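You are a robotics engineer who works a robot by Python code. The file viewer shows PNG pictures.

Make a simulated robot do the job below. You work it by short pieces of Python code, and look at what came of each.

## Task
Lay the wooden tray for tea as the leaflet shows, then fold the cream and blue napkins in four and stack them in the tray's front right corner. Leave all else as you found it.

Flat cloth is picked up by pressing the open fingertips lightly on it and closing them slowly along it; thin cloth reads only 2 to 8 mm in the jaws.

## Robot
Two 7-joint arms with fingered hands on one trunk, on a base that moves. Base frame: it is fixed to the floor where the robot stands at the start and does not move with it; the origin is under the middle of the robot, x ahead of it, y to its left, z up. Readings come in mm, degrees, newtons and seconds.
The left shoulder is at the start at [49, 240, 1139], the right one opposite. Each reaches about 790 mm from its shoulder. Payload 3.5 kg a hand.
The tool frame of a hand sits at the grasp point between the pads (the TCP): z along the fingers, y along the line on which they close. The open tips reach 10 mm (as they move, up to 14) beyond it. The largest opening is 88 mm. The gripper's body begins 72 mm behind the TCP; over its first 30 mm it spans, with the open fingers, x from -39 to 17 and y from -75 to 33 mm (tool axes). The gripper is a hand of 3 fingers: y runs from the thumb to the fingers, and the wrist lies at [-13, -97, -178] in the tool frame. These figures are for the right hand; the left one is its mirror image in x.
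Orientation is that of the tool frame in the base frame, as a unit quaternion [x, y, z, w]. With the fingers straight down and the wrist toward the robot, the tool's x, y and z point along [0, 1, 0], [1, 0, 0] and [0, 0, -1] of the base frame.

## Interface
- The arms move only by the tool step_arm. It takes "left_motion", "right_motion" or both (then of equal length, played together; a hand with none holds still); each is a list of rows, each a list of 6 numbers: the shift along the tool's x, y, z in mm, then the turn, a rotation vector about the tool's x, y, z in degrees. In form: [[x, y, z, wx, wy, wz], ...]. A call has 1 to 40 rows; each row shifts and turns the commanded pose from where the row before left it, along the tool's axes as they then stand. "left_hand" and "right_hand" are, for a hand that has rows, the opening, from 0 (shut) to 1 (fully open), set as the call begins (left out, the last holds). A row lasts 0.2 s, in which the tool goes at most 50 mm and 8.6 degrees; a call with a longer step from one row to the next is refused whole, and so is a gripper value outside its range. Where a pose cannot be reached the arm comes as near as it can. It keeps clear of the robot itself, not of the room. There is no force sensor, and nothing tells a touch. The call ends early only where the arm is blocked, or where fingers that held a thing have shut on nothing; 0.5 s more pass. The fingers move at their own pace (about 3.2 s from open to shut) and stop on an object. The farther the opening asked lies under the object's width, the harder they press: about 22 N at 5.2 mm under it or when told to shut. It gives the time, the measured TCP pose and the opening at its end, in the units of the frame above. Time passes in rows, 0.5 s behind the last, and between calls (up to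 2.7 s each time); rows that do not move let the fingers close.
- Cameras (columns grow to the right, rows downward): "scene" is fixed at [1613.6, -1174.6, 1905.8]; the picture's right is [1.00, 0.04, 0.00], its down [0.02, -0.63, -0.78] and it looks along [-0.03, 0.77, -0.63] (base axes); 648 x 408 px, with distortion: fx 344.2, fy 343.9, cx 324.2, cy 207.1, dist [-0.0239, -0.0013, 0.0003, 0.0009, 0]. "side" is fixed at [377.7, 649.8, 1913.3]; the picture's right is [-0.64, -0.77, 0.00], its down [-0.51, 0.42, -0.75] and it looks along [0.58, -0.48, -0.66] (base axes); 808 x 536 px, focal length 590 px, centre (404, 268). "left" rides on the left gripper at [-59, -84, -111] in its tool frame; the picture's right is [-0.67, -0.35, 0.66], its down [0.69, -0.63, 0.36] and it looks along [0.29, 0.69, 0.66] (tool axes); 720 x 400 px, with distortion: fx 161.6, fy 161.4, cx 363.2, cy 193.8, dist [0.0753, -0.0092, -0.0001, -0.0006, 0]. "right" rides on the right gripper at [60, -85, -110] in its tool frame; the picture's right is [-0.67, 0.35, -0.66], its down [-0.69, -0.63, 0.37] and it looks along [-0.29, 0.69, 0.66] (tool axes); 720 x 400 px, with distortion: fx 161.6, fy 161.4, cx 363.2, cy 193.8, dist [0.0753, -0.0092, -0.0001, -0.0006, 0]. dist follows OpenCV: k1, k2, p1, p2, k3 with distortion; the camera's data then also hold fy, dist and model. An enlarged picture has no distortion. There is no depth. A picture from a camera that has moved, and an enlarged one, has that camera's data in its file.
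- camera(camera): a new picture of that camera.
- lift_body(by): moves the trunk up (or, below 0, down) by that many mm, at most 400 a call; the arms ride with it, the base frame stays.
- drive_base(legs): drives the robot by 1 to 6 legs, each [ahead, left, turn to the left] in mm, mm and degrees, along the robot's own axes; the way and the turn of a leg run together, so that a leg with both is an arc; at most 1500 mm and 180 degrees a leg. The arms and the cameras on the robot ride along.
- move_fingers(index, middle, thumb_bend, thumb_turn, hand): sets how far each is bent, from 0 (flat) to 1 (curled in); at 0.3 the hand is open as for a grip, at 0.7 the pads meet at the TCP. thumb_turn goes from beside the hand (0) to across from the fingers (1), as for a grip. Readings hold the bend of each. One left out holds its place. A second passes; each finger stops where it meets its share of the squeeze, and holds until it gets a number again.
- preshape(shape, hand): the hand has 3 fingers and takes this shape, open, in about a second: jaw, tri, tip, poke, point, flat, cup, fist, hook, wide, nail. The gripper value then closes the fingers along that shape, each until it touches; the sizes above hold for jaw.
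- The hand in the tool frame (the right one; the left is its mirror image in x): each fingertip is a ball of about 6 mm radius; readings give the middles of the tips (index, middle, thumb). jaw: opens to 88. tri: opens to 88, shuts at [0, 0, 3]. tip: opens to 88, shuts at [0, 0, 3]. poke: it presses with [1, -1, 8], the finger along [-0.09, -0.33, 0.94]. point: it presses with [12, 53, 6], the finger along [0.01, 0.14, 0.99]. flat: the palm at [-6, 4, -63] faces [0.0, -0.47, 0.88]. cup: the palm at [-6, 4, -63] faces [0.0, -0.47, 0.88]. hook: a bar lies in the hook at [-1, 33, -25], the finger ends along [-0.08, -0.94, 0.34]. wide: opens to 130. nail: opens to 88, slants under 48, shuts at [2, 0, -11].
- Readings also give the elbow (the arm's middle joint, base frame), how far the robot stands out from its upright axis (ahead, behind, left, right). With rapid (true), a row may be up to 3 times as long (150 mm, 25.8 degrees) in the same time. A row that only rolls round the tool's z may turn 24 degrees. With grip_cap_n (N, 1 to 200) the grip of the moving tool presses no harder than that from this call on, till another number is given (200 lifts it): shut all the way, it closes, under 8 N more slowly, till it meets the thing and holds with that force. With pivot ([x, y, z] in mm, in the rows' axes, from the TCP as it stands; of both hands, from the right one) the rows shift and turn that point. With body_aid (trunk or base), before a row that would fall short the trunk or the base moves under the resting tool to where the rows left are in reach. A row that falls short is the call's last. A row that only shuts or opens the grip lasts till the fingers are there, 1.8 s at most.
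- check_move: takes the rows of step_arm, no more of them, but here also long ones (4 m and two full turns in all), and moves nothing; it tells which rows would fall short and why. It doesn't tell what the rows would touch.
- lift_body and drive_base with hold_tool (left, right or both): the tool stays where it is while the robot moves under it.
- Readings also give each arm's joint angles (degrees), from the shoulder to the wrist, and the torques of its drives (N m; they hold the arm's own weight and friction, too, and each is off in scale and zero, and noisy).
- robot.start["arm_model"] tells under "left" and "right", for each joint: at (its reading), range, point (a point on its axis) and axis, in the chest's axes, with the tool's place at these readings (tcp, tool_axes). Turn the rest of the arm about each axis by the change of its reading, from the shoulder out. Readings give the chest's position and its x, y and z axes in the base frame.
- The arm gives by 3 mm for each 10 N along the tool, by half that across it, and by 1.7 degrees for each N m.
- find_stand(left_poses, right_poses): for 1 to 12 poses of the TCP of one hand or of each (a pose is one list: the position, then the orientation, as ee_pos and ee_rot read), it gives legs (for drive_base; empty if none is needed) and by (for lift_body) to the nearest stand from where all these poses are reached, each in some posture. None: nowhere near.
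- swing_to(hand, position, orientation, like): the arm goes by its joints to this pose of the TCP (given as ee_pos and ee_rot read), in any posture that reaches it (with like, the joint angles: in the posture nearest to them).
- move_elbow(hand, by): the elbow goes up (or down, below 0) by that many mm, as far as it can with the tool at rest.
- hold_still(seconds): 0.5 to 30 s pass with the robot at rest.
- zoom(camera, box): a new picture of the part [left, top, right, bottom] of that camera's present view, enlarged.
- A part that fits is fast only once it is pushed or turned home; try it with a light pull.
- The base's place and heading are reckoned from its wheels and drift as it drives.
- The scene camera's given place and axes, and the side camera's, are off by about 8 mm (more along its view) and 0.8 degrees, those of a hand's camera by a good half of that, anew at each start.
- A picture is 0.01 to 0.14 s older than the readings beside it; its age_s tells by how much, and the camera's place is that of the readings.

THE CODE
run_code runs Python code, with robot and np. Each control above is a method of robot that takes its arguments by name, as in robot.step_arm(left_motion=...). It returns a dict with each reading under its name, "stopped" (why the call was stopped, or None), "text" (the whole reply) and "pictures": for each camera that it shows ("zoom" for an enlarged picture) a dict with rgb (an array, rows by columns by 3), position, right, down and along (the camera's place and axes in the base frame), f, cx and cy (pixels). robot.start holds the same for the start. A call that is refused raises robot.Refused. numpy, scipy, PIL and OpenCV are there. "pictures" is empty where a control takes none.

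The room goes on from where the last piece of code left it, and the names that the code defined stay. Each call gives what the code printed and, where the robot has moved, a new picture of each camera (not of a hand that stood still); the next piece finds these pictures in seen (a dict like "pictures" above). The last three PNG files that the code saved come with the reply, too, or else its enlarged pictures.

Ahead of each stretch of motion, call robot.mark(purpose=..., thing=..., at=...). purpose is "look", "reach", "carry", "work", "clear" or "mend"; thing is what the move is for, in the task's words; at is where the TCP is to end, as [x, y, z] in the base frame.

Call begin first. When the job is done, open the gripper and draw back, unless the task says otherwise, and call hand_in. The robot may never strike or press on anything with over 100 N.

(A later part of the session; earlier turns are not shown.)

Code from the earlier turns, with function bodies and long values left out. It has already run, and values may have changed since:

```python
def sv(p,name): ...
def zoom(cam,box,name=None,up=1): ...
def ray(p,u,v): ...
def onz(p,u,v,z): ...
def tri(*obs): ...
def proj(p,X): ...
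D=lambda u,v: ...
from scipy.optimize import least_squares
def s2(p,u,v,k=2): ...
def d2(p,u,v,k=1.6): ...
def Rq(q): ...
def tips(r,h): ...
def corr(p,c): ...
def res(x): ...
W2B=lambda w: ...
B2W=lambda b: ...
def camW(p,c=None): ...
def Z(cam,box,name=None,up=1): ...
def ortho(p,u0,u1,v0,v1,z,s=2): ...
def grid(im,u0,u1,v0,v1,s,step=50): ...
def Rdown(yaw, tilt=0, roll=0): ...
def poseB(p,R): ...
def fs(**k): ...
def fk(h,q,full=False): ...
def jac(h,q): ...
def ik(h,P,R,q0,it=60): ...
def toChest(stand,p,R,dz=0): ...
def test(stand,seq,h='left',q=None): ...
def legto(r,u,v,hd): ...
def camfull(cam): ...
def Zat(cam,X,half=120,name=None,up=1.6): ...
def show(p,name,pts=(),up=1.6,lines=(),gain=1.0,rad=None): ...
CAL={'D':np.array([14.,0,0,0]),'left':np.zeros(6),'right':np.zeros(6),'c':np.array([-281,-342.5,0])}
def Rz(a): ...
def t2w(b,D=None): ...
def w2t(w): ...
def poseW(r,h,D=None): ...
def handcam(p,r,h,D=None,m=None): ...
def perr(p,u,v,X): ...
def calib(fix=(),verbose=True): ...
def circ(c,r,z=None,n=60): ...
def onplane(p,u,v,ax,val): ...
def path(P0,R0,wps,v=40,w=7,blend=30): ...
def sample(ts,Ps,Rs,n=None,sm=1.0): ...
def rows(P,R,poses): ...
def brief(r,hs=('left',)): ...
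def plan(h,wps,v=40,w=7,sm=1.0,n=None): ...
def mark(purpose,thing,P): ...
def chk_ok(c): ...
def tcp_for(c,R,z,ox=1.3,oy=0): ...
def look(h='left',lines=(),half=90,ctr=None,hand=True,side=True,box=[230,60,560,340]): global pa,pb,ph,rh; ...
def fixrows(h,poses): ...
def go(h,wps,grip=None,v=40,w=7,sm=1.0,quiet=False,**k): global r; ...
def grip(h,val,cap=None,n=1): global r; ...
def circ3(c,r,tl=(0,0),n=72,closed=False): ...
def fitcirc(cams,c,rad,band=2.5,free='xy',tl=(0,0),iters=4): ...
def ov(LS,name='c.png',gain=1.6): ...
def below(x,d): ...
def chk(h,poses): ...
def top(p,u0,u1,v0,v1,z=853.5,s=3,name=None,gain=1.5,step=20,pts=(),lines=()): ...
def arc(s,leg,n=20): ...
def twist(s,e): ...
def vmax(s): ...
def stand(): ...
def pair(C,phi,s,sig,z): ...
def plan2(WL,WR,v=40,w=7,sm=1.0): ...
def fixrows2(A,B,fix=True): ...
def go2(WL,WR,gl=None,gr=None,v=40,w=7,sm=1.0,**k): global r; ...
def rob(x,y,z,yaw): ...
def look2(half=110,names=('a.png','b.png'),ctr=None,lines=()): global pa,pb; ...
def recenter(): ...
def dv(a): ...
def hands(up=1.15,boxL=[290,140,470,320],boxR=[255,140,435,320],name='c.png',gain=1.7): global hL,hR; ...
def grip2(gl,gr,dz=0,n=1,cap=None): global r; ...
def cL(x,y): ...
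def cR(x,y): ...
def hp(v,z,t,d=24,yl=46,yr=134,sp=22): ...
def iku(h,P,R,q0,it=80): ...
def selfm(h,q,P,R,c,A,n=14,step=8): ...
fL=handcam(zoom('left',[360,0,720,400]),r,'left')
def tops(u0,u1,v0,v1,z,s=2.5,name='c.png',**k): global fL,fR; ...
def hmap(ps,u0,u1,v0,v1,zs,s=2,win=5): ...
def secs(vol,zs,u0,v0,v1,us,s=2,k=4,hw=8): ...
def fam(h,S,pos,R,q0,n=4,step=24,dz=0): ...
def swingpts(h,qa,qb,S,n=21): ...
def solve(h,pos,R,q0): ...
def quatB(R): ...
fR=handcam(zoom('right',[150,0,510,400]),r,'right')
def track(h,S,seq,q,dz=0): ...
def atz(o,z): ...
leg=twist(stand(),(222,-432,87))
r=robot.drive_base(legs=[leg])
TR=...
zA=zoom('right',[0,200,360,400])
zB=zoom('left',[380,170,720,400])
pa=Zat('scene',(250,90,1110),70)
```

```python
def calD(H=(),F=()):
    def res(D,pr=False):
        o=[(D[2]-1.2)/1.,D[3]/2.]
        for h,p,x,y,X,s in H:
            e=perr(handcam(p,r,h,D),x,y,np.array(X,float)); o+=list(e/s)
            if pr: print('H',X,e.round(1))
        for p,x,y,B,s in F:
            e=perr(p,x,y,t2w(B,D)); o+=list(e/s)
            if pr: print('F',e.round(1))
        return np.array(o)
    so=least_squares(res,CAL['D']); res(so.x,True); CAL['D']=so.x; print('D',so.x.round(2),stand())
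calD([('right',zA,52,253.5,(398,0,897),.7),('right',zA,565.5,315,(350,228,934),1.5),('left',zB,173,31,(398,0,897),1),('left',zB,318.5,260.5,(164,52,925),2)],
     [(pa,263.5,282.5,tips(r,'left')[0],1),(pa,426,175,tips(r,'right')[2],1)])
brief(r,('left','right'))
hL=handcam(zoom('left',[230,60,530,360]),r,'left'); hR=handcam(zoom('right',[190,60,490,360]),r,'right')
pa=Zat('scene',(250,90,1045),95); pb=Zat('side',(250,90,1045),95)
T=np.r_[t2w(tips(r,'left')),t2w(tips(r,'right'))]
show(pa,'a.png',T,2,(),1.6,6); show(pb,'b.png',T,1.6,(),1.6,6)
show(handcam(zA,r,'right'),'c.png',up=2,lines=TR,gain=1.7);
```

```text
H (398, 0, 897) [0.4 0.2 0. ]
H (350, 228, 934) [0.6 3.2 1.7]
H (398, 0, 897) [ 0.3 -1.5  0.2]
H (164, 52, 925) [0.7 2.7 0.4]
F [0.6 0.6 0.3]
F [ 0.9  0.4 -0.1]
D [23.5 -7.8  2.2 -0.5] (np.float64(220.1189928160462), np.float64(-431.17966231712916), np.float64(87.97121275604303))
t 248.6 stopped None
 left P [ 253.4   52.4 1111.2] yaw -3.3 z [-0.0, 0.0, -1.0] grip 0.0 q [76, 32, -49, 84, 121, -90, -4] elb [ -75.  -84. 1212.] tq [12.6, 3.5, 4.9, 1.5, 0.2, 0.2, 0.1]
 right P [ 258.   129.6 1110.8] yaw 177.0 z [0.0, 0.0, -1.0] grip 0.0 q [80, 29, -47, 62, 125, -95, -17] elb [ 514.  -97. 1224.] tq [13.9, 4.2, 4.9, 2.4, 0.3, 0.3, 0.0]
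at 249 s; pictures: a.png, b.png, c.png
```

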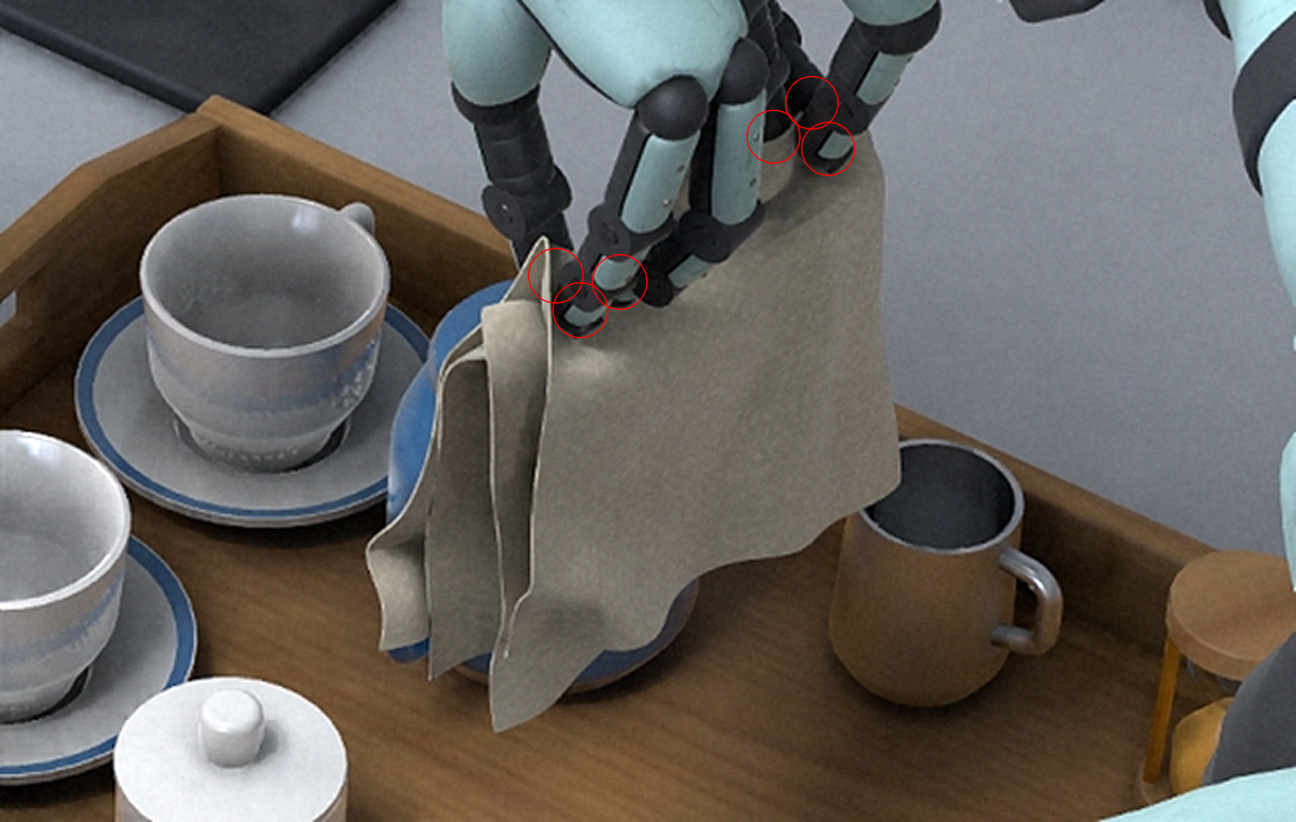

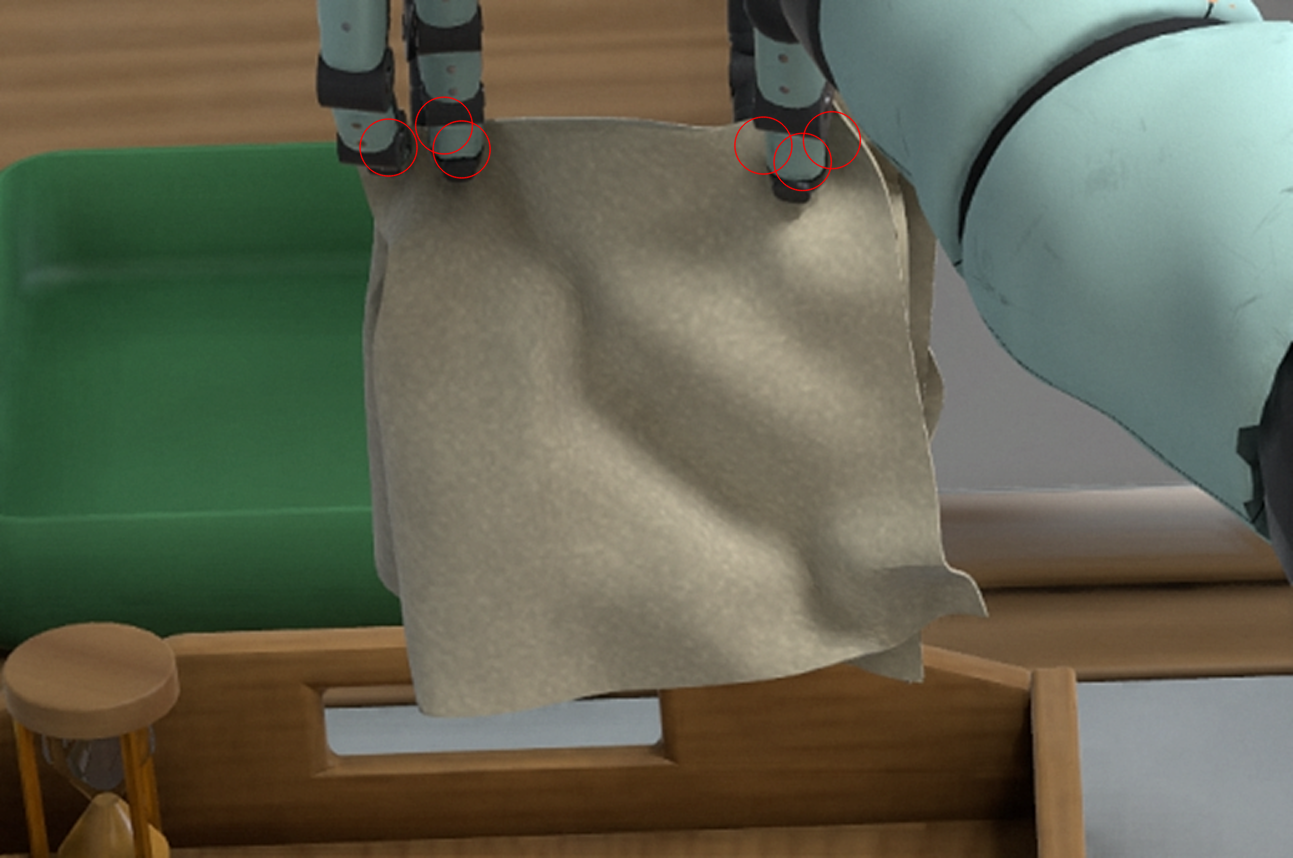

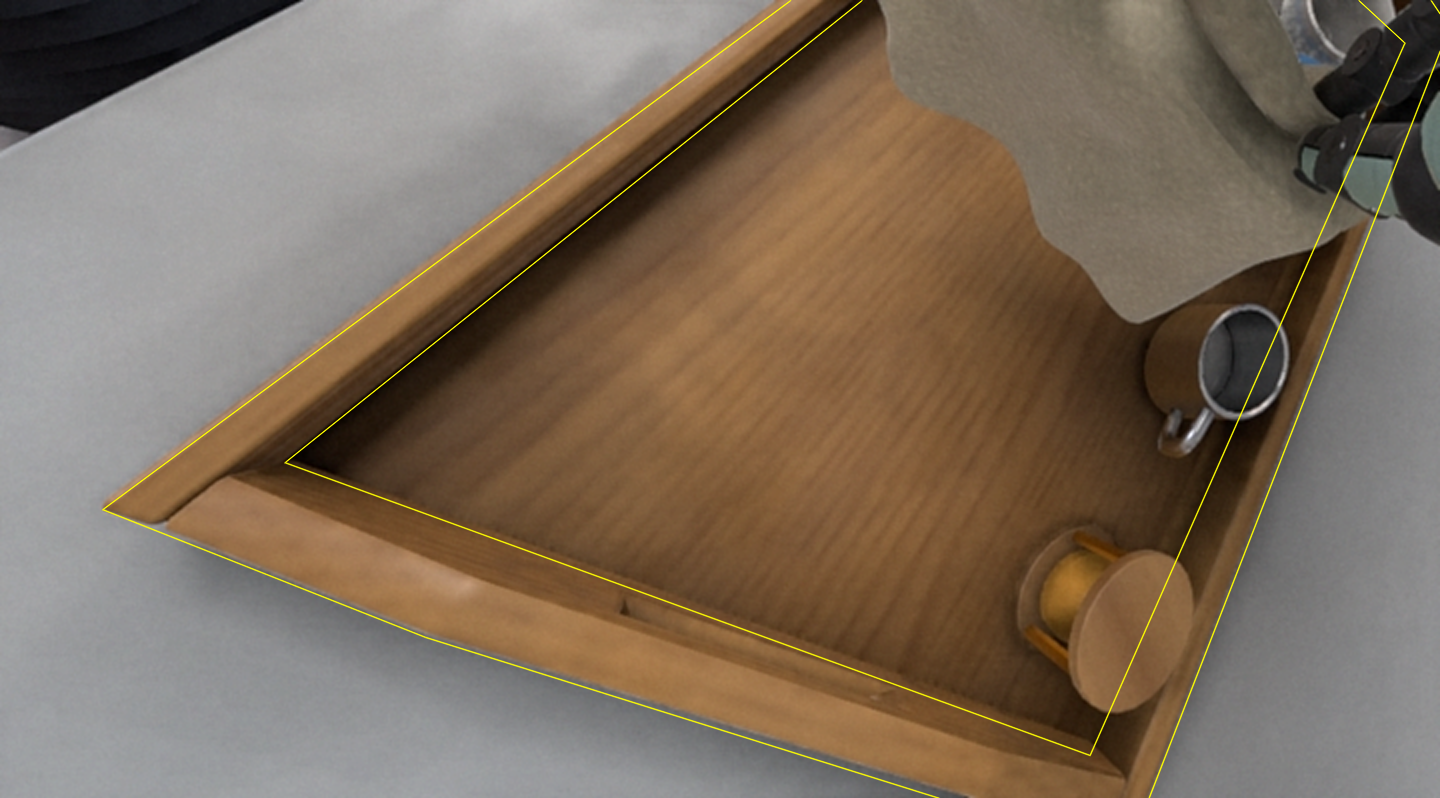

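```python
Rl=Rdown(0); Rr=Rdown(180,0)
def hq(u,z,sp,v=52): return ((u,v,z),Rl,sp),((u,v+77.2,z),Rr,sp)
W=[hq(400,1075,32),hq(452,1050,25),hq(452,1015,18),hq(402,1004,18),hq(355,978,18),hq(310,942,16),hq(276,908,12)]
mark('carry','cream napkin',(276,52,908))
go2([w[0] for w in W],[w[1] for w in W])
def lookT(half=105,ctr=(315,85,885)):
    global pa,pb,fR,fL
    pa=Zat('scene',ctr,half); pb=Zat('side',ctr,half)
    show(pa,'a.png',(),2,(),1.7); show(pb,'b.png',(),1.6,(),1.7)
lookT()
```

```text
t 254.7 stopped None
 left P [275.5  51.7 907.8] yaw -0.2 z [0.0, -0.0, -1.0] grip 0.0 q [66, 24, -68, 72, 106, -60, -23] elb [ -53. -103. 1136.] tq [12.4, 2.3, 4.8, 2.0, 0.2, 0.1, 0.0]
 right P [275.6 128.7 907.8] yaw 179.8 z [-0.0, 0.0, -1.0] grip 0.0 q [63, 19, -44, 46, 111, -83, -45] elb [ 488. -124. 1123.] tq [13.4, 3.0, 3.8, 3.3, 0.5, 0.2, 0.0]
at 255 s; pictures: scene, right, left, side, a.png, b.png
```

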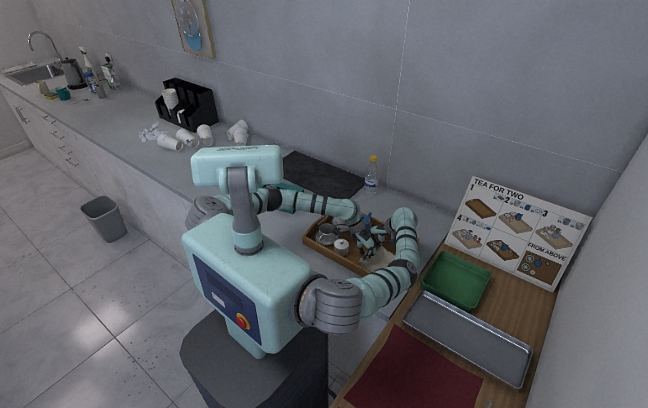

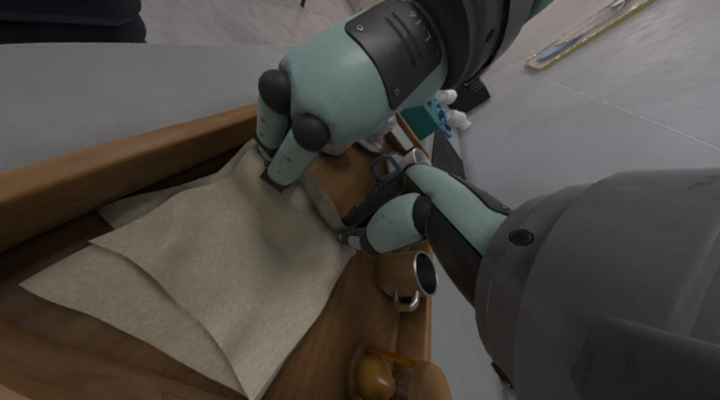

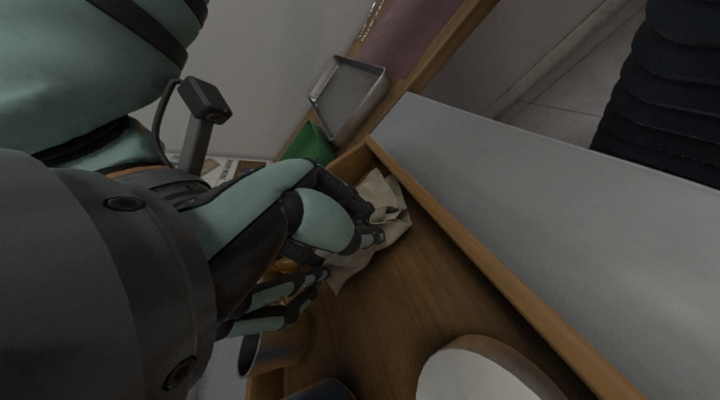

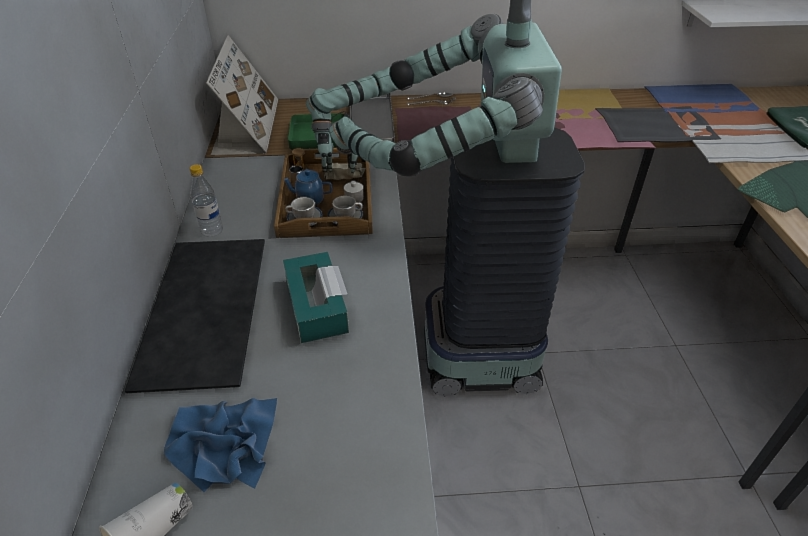

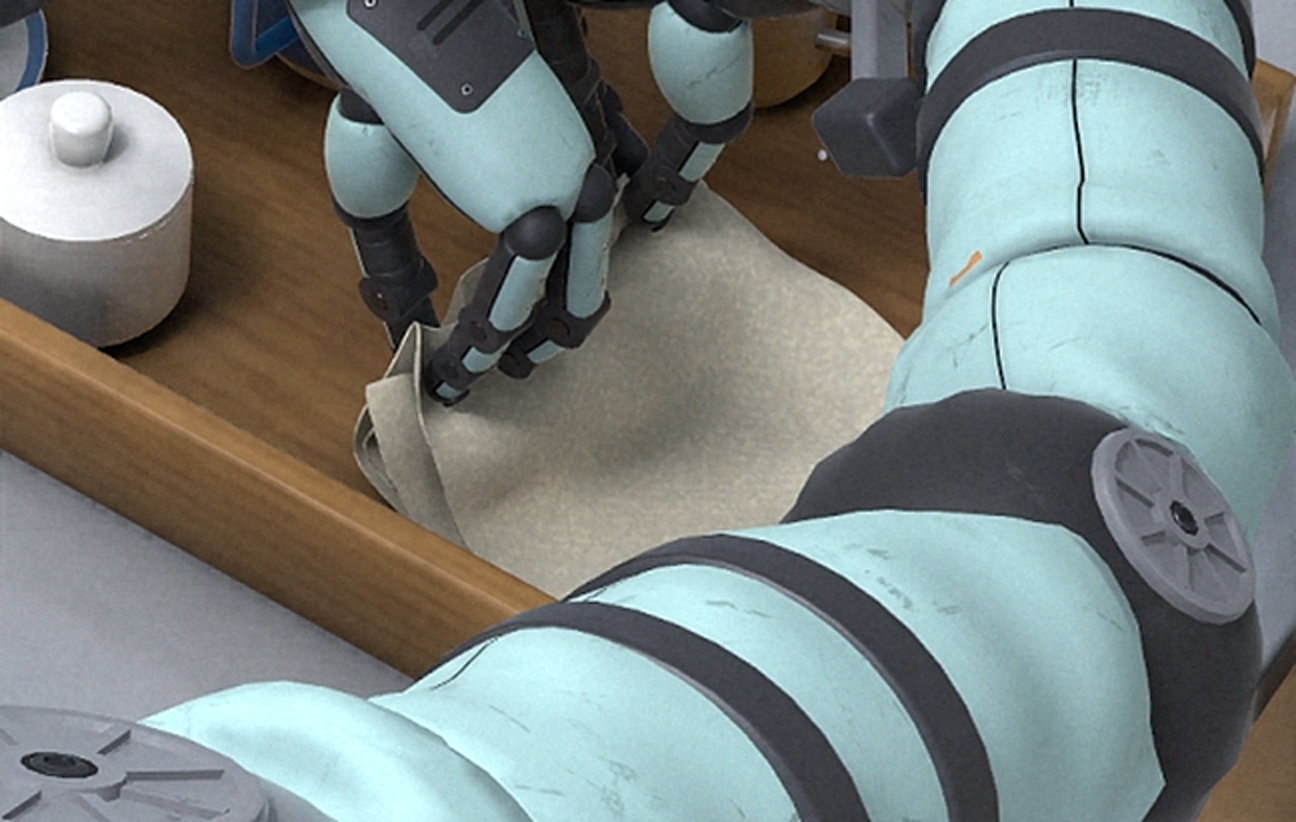

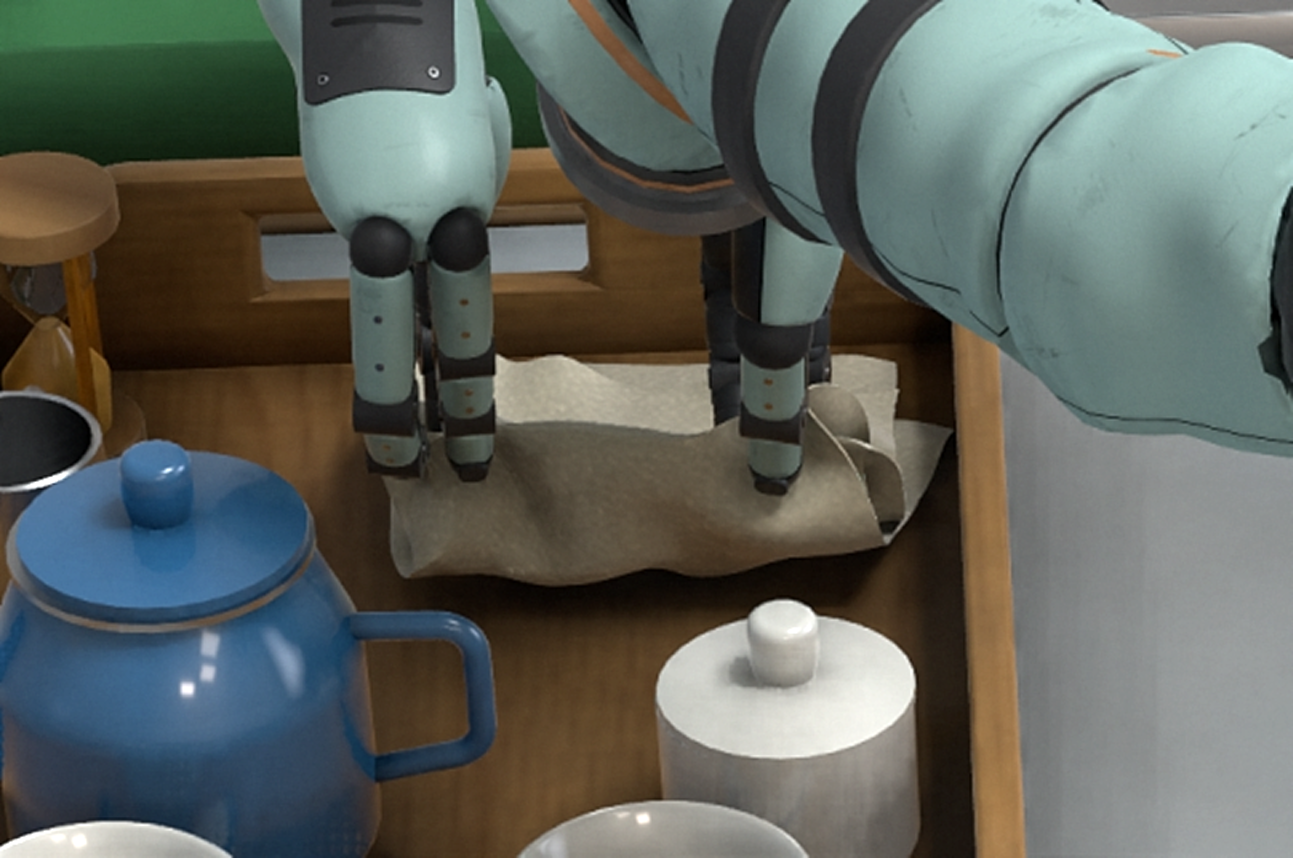

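```python
zA=handcam(zoom('right',[0,120,400,400]),r,'right'); show(zA,'a.png',up=2,gain=2.2,lines=TR)
top(zA,230,400,0,180,864,5,'b.png',gain=2.2)
zB=handcam(zoom('left',[300,140,440,310]),r,'left'); show(zB,'c.png',up=2,gain=2.4)
```

```text
at 255 s; pictures: a.png, b.png, c.png
```

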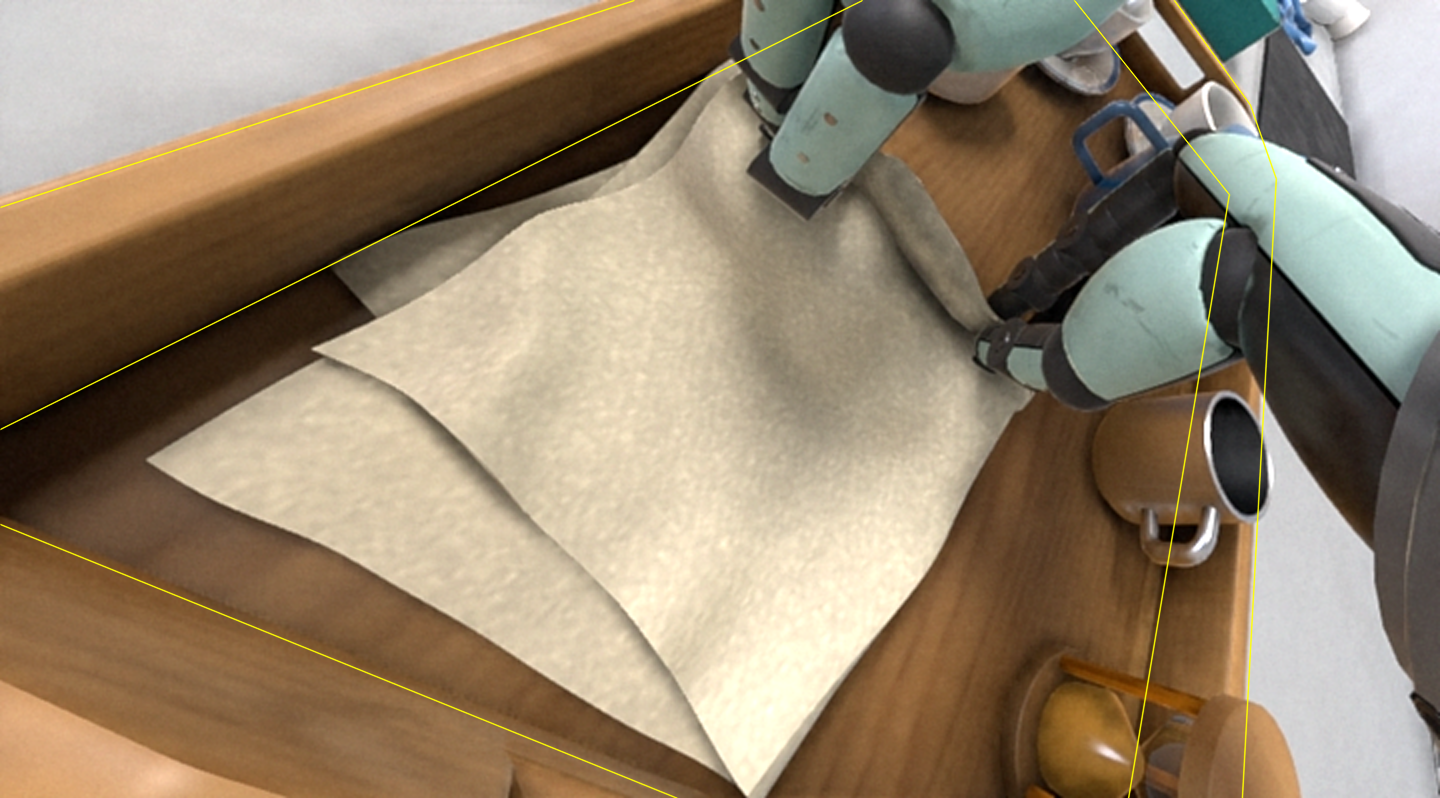

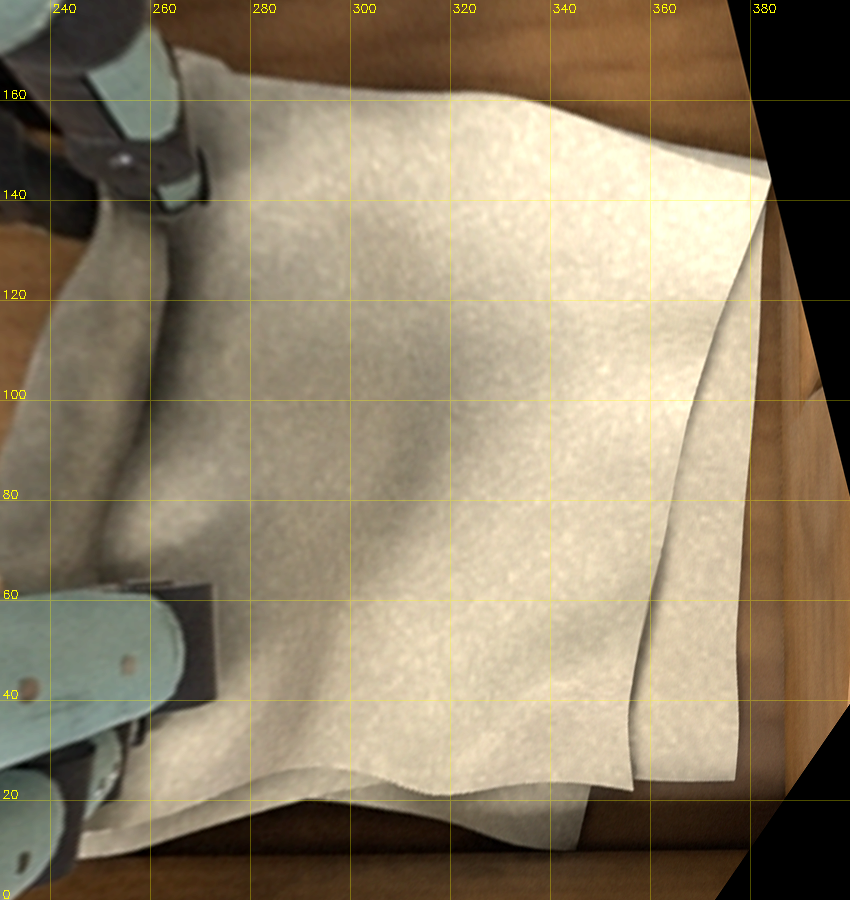

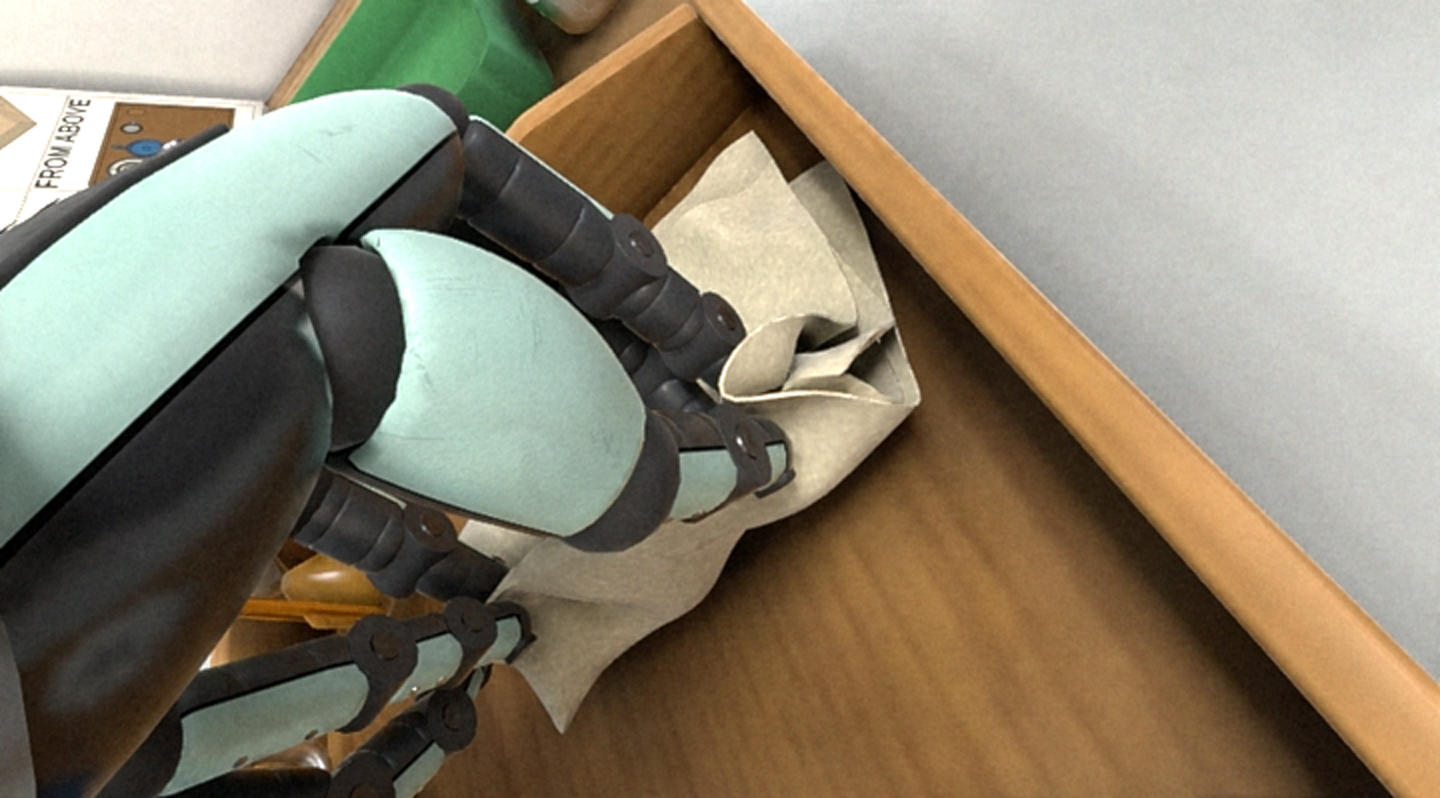

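```python
W=[hq(258,896,9,v=53),hq(248,885,7,v=54)]
mark('carry','cream napkin',(248,54,885))
go2([w[0] for w in W],[w[1] for w in W],sm=0.7)
lookT(ctr=(295,85,885))
zA=handcam(zoom('right',[0,120,400,400]),r,'right'); show(zA,'c.png',up=2,gain=2.2,lines=TR);
```

```text
t 256.8 stopped None
 left P [248.2  54.1 885.8] yaw -0.2 z [0.0, -0.0, -1.0] grip 0.0 q [62, 26, -67, 72, 107, -60, -28] elb [ -70. -111. 1123.] tq [12.2, 2.2, 4.5, 1.8, 0.2, 0.1, 0.1]
 right P [247.1 131.5 883.9] yaw 179.8 z [-0.0, 0.0, -1.0] grip 0.0 q [65, 11, -44, 34, 109, -80, -51] elb [ 448. -120. 1125.] tq [13.7, 2.6, 2.8, 3.7, 0.4, 0.2, 0.0]
at 257 s; pictures: scene, right, left, side, a.png, b.png, c.png
```

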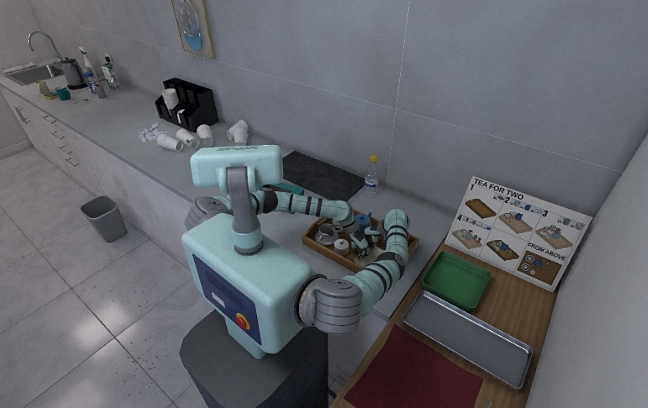

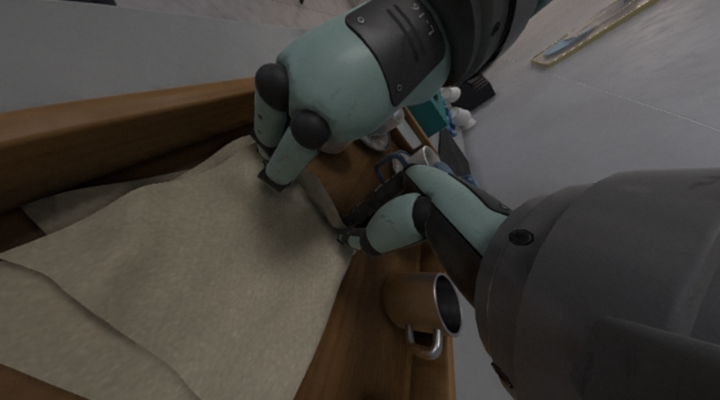

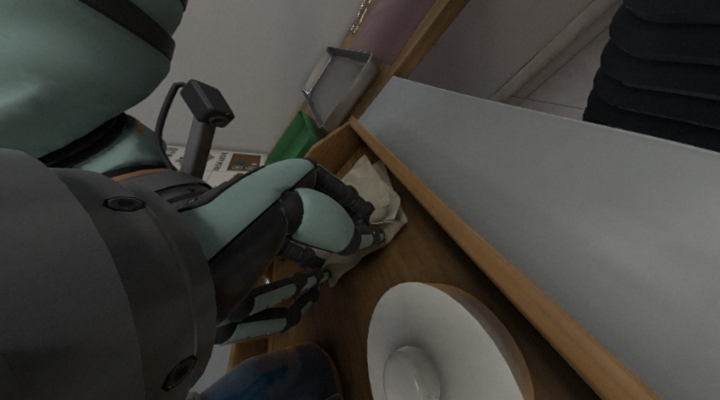

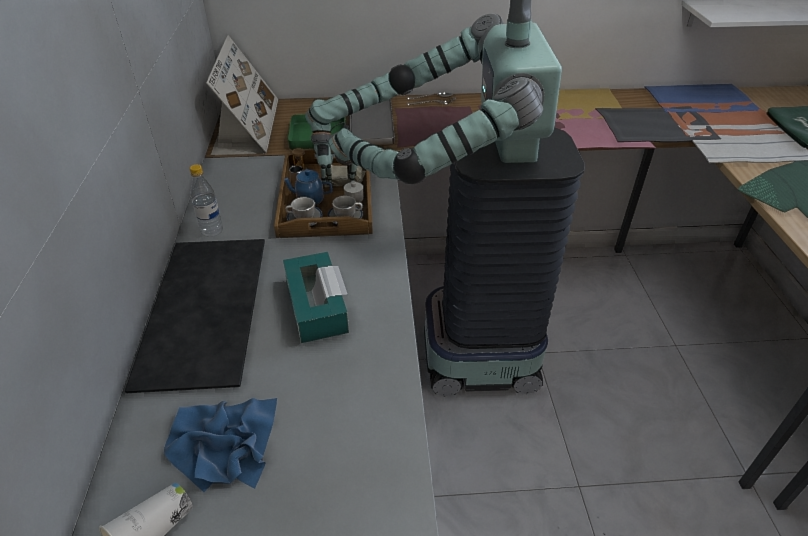

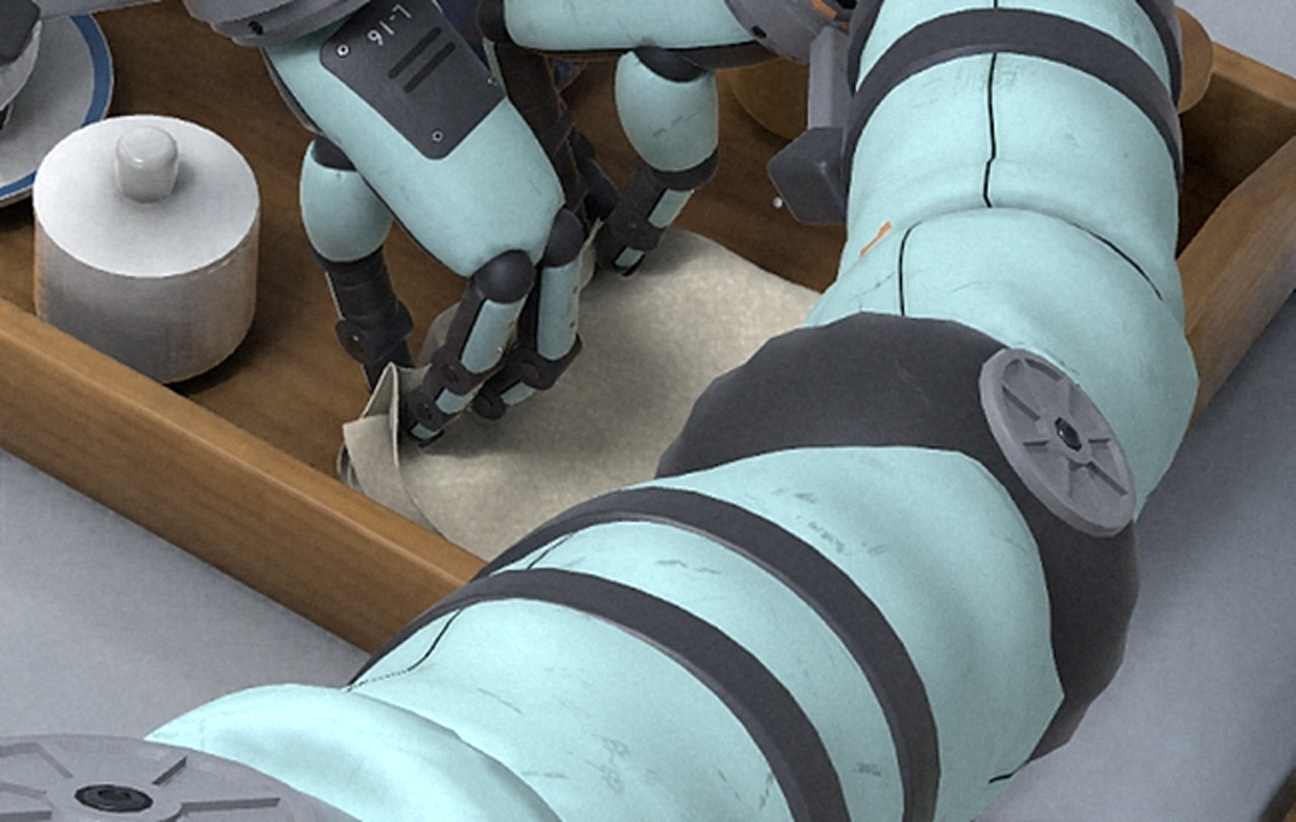

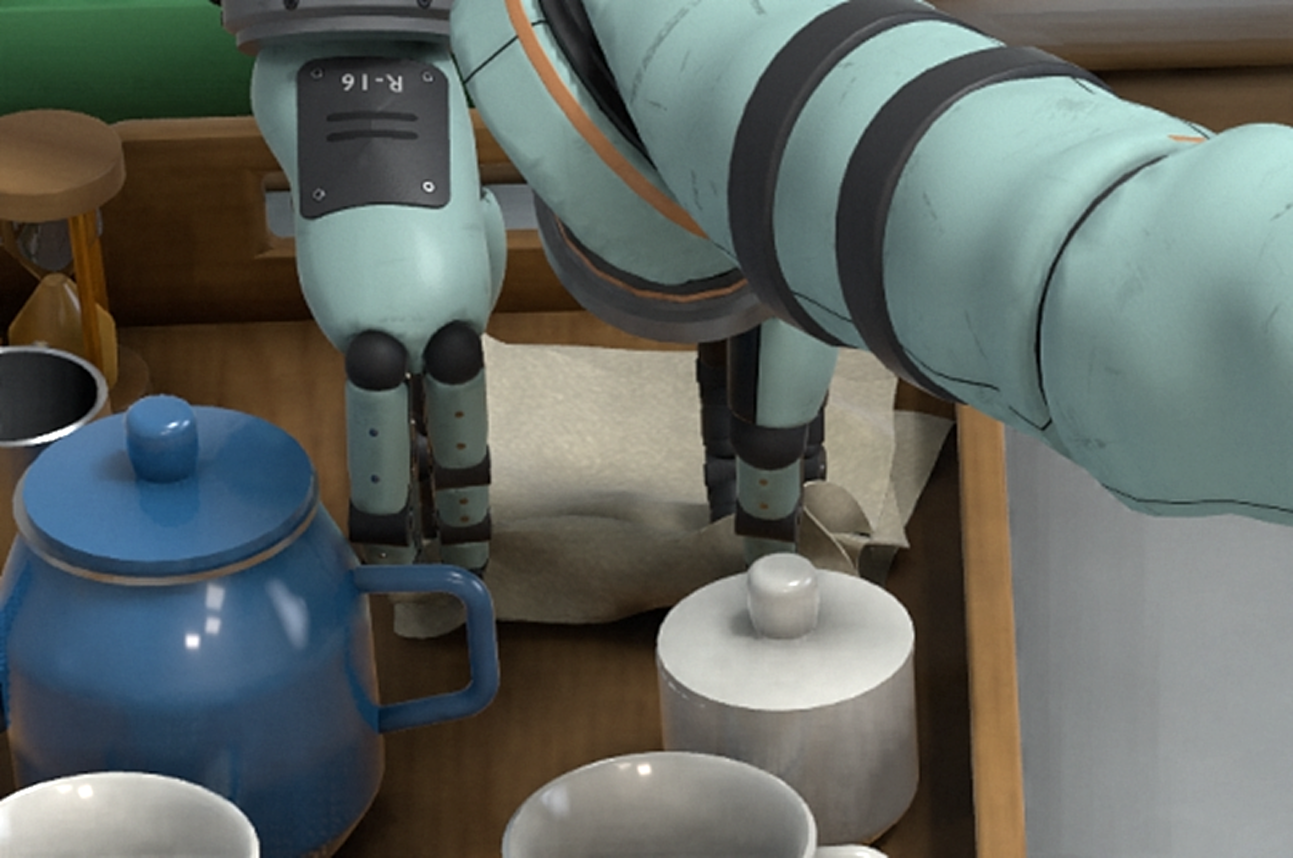

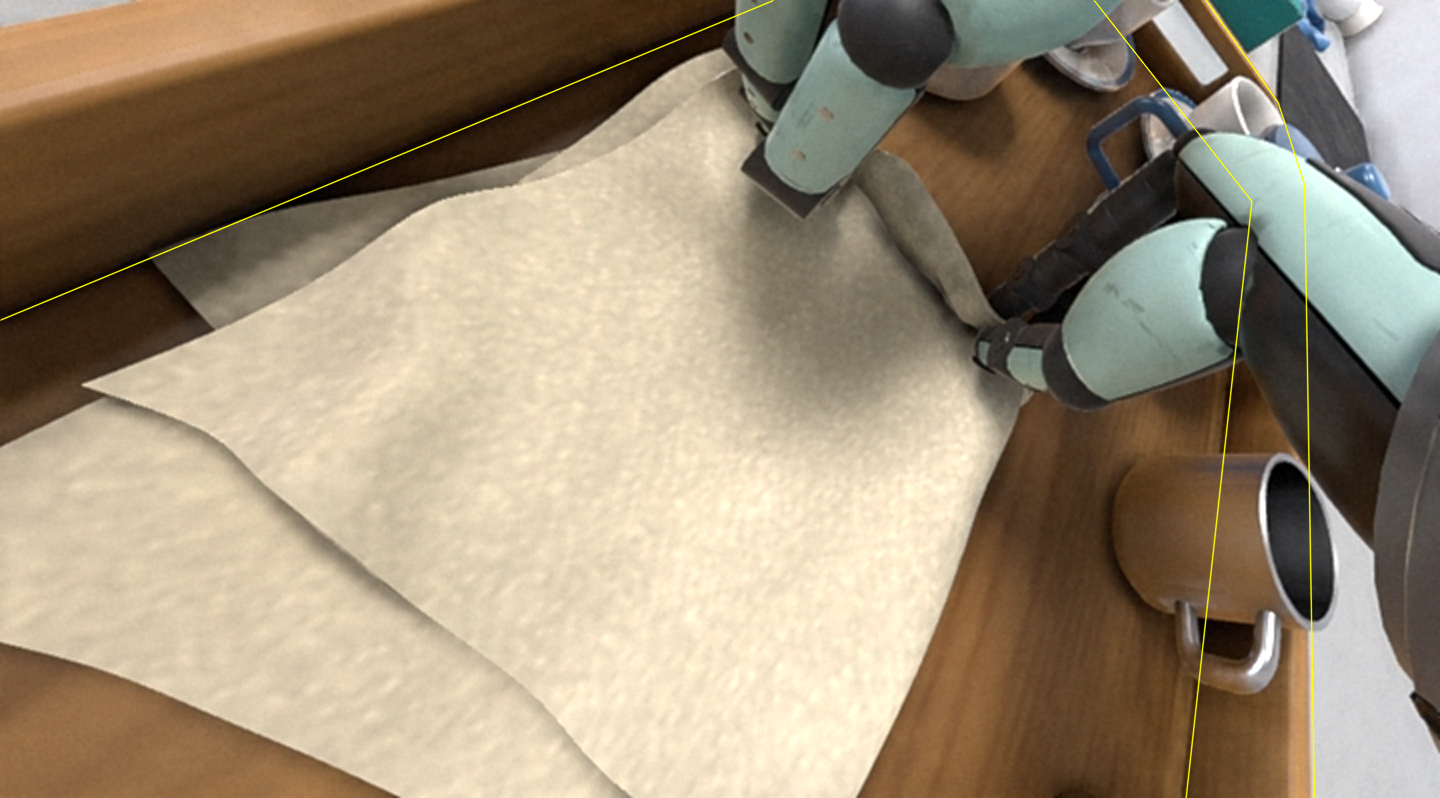

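```python
print('bottom outer',onz(zA,153/2,262/2,863.5).round(),'top outer',onz(zA,83/2,385/2,868).round())
fR=handcam(zoom('right',[0,180,360,400]),r,'right'); top(fR,230,400,0,180,865,5,'b.png',gain=2.2)
zB=handcam(zoom('left',[300,130,440,310]),r,'left'); show(zB,'c.png',up=2,gain=2.6);
for x,y in [(952,420),(895,378),(490,335)]: print(onz(pb,x/1.6,y/1.6,865).round())
```

```text
bottom outer [328.  11. 864.] top outer [341.  24. 868.]
[326.  12. 865.]
[347.  25. 865.]
[374. 126. 865.]
at 257 s; pictures: b.png, c.png
```

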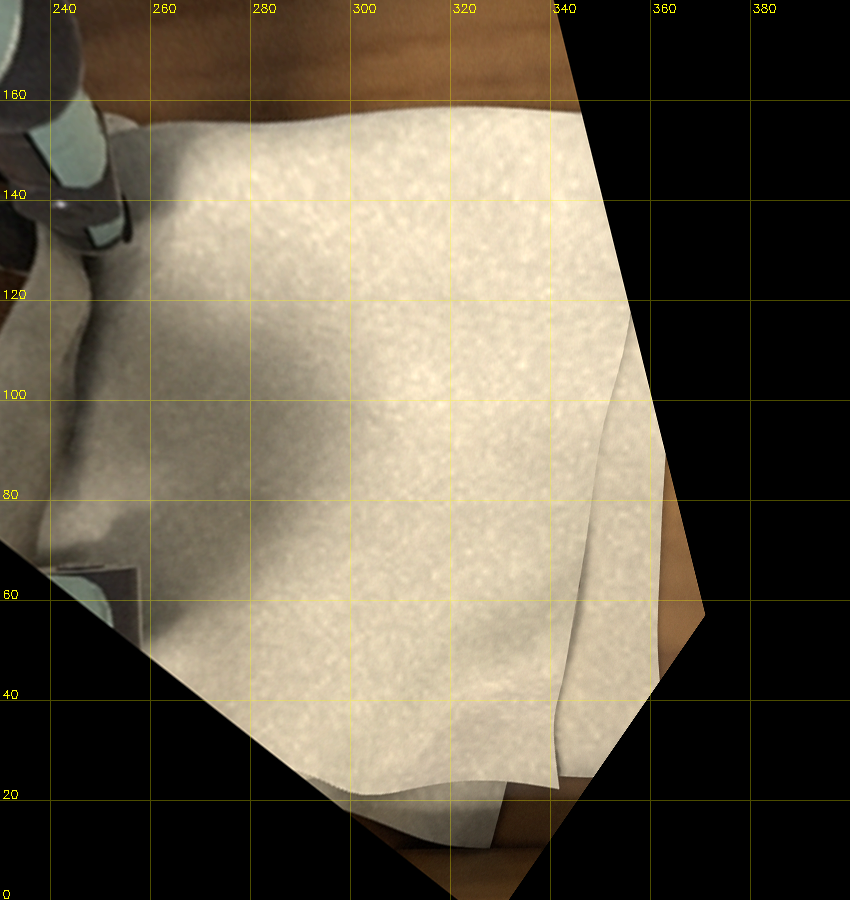

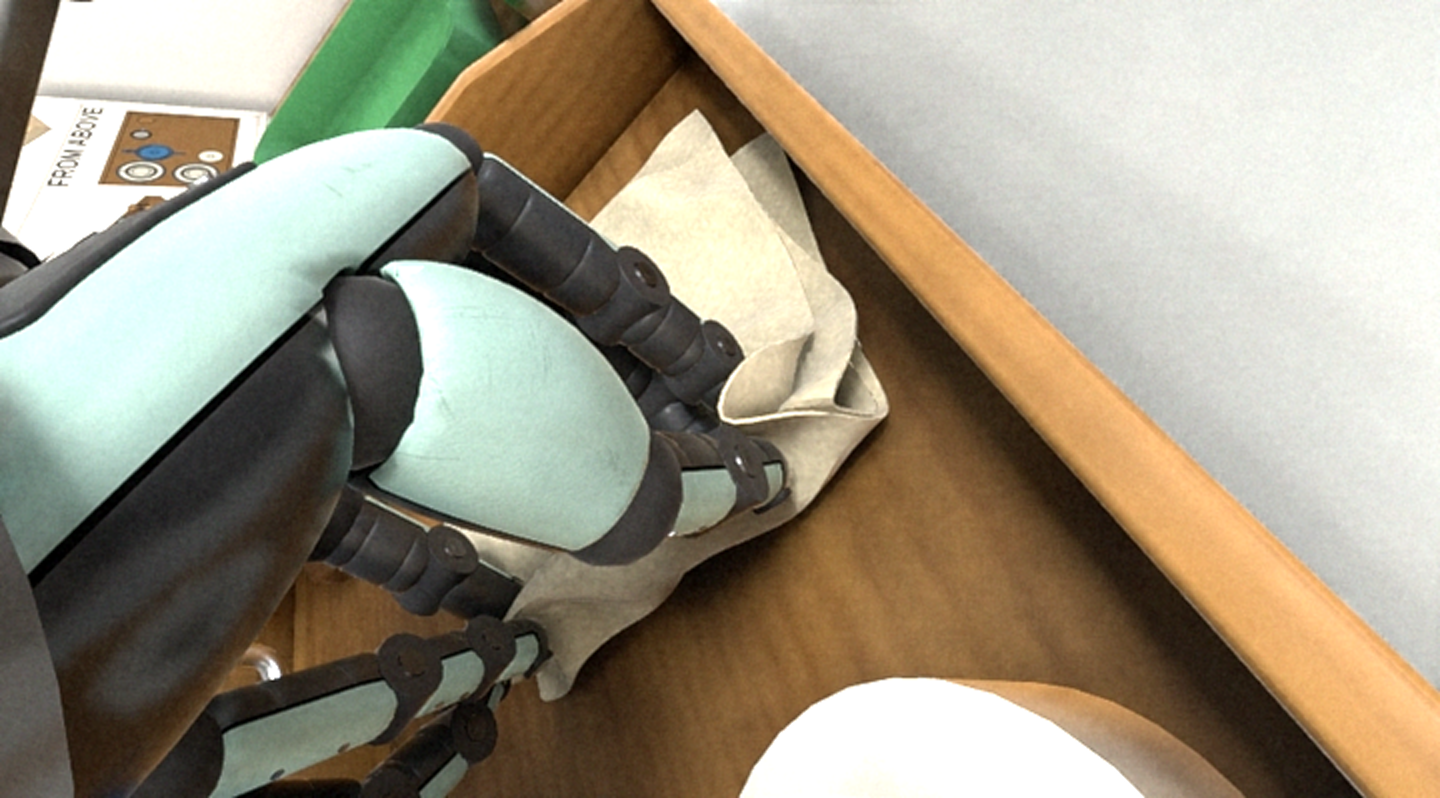

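```python
mark('clear','cream napkin',(275,54,925))
rl=[[0,0,0,0,0,0]]*2+[[0,0.5,0,0,0,0],[0,1,-1,0,0,0],[0,1.5,-4,0,0,0],[0,3,-8,0,0,0],[0,6,-11,0,0,0],[0,8,-10,0,0,0],[0,7,-6,0,0,0]]
rr=[[x[0],-x[1],x[2],0,0,0] for x in rl]
r=robot.step_arm(left_motion=rl,right_motion=rr,left_hand=22/130,right_hand=22/88); brief(r,('left','right'))
lookT(ctr=(295,85,885))
hands(boxL=[290,140,480,330],boxR=[100,130,400,400],gain=2.2)
```

```text
t 259.9 stopped None
 left P [275.3  53.9 925.3] yaw -0.2 z [0.0, -0.0, -1.0] grip 21.1 q [67, 25, -67, 73, 107, -62, -21] elb [ -55. -100. 1144.] tq [12.0, 2.9, 5.0, 1.9, 0.1, 0.2, 0.0]
 right P [275.1 131.5 924. ] yaw 179.8 z [-0.0, 0.0, -1.0] grip 20.1 q [64, 20, -46, 47, 113, -84, -43] elb [ 491. -119. 1133.] tq [14.2, 3.2, 3.8, 3.2, 0.6, 0.2, 0.0]
at 260 s; pictures: scene, right, left, side, a.png, b.png, c.png
```

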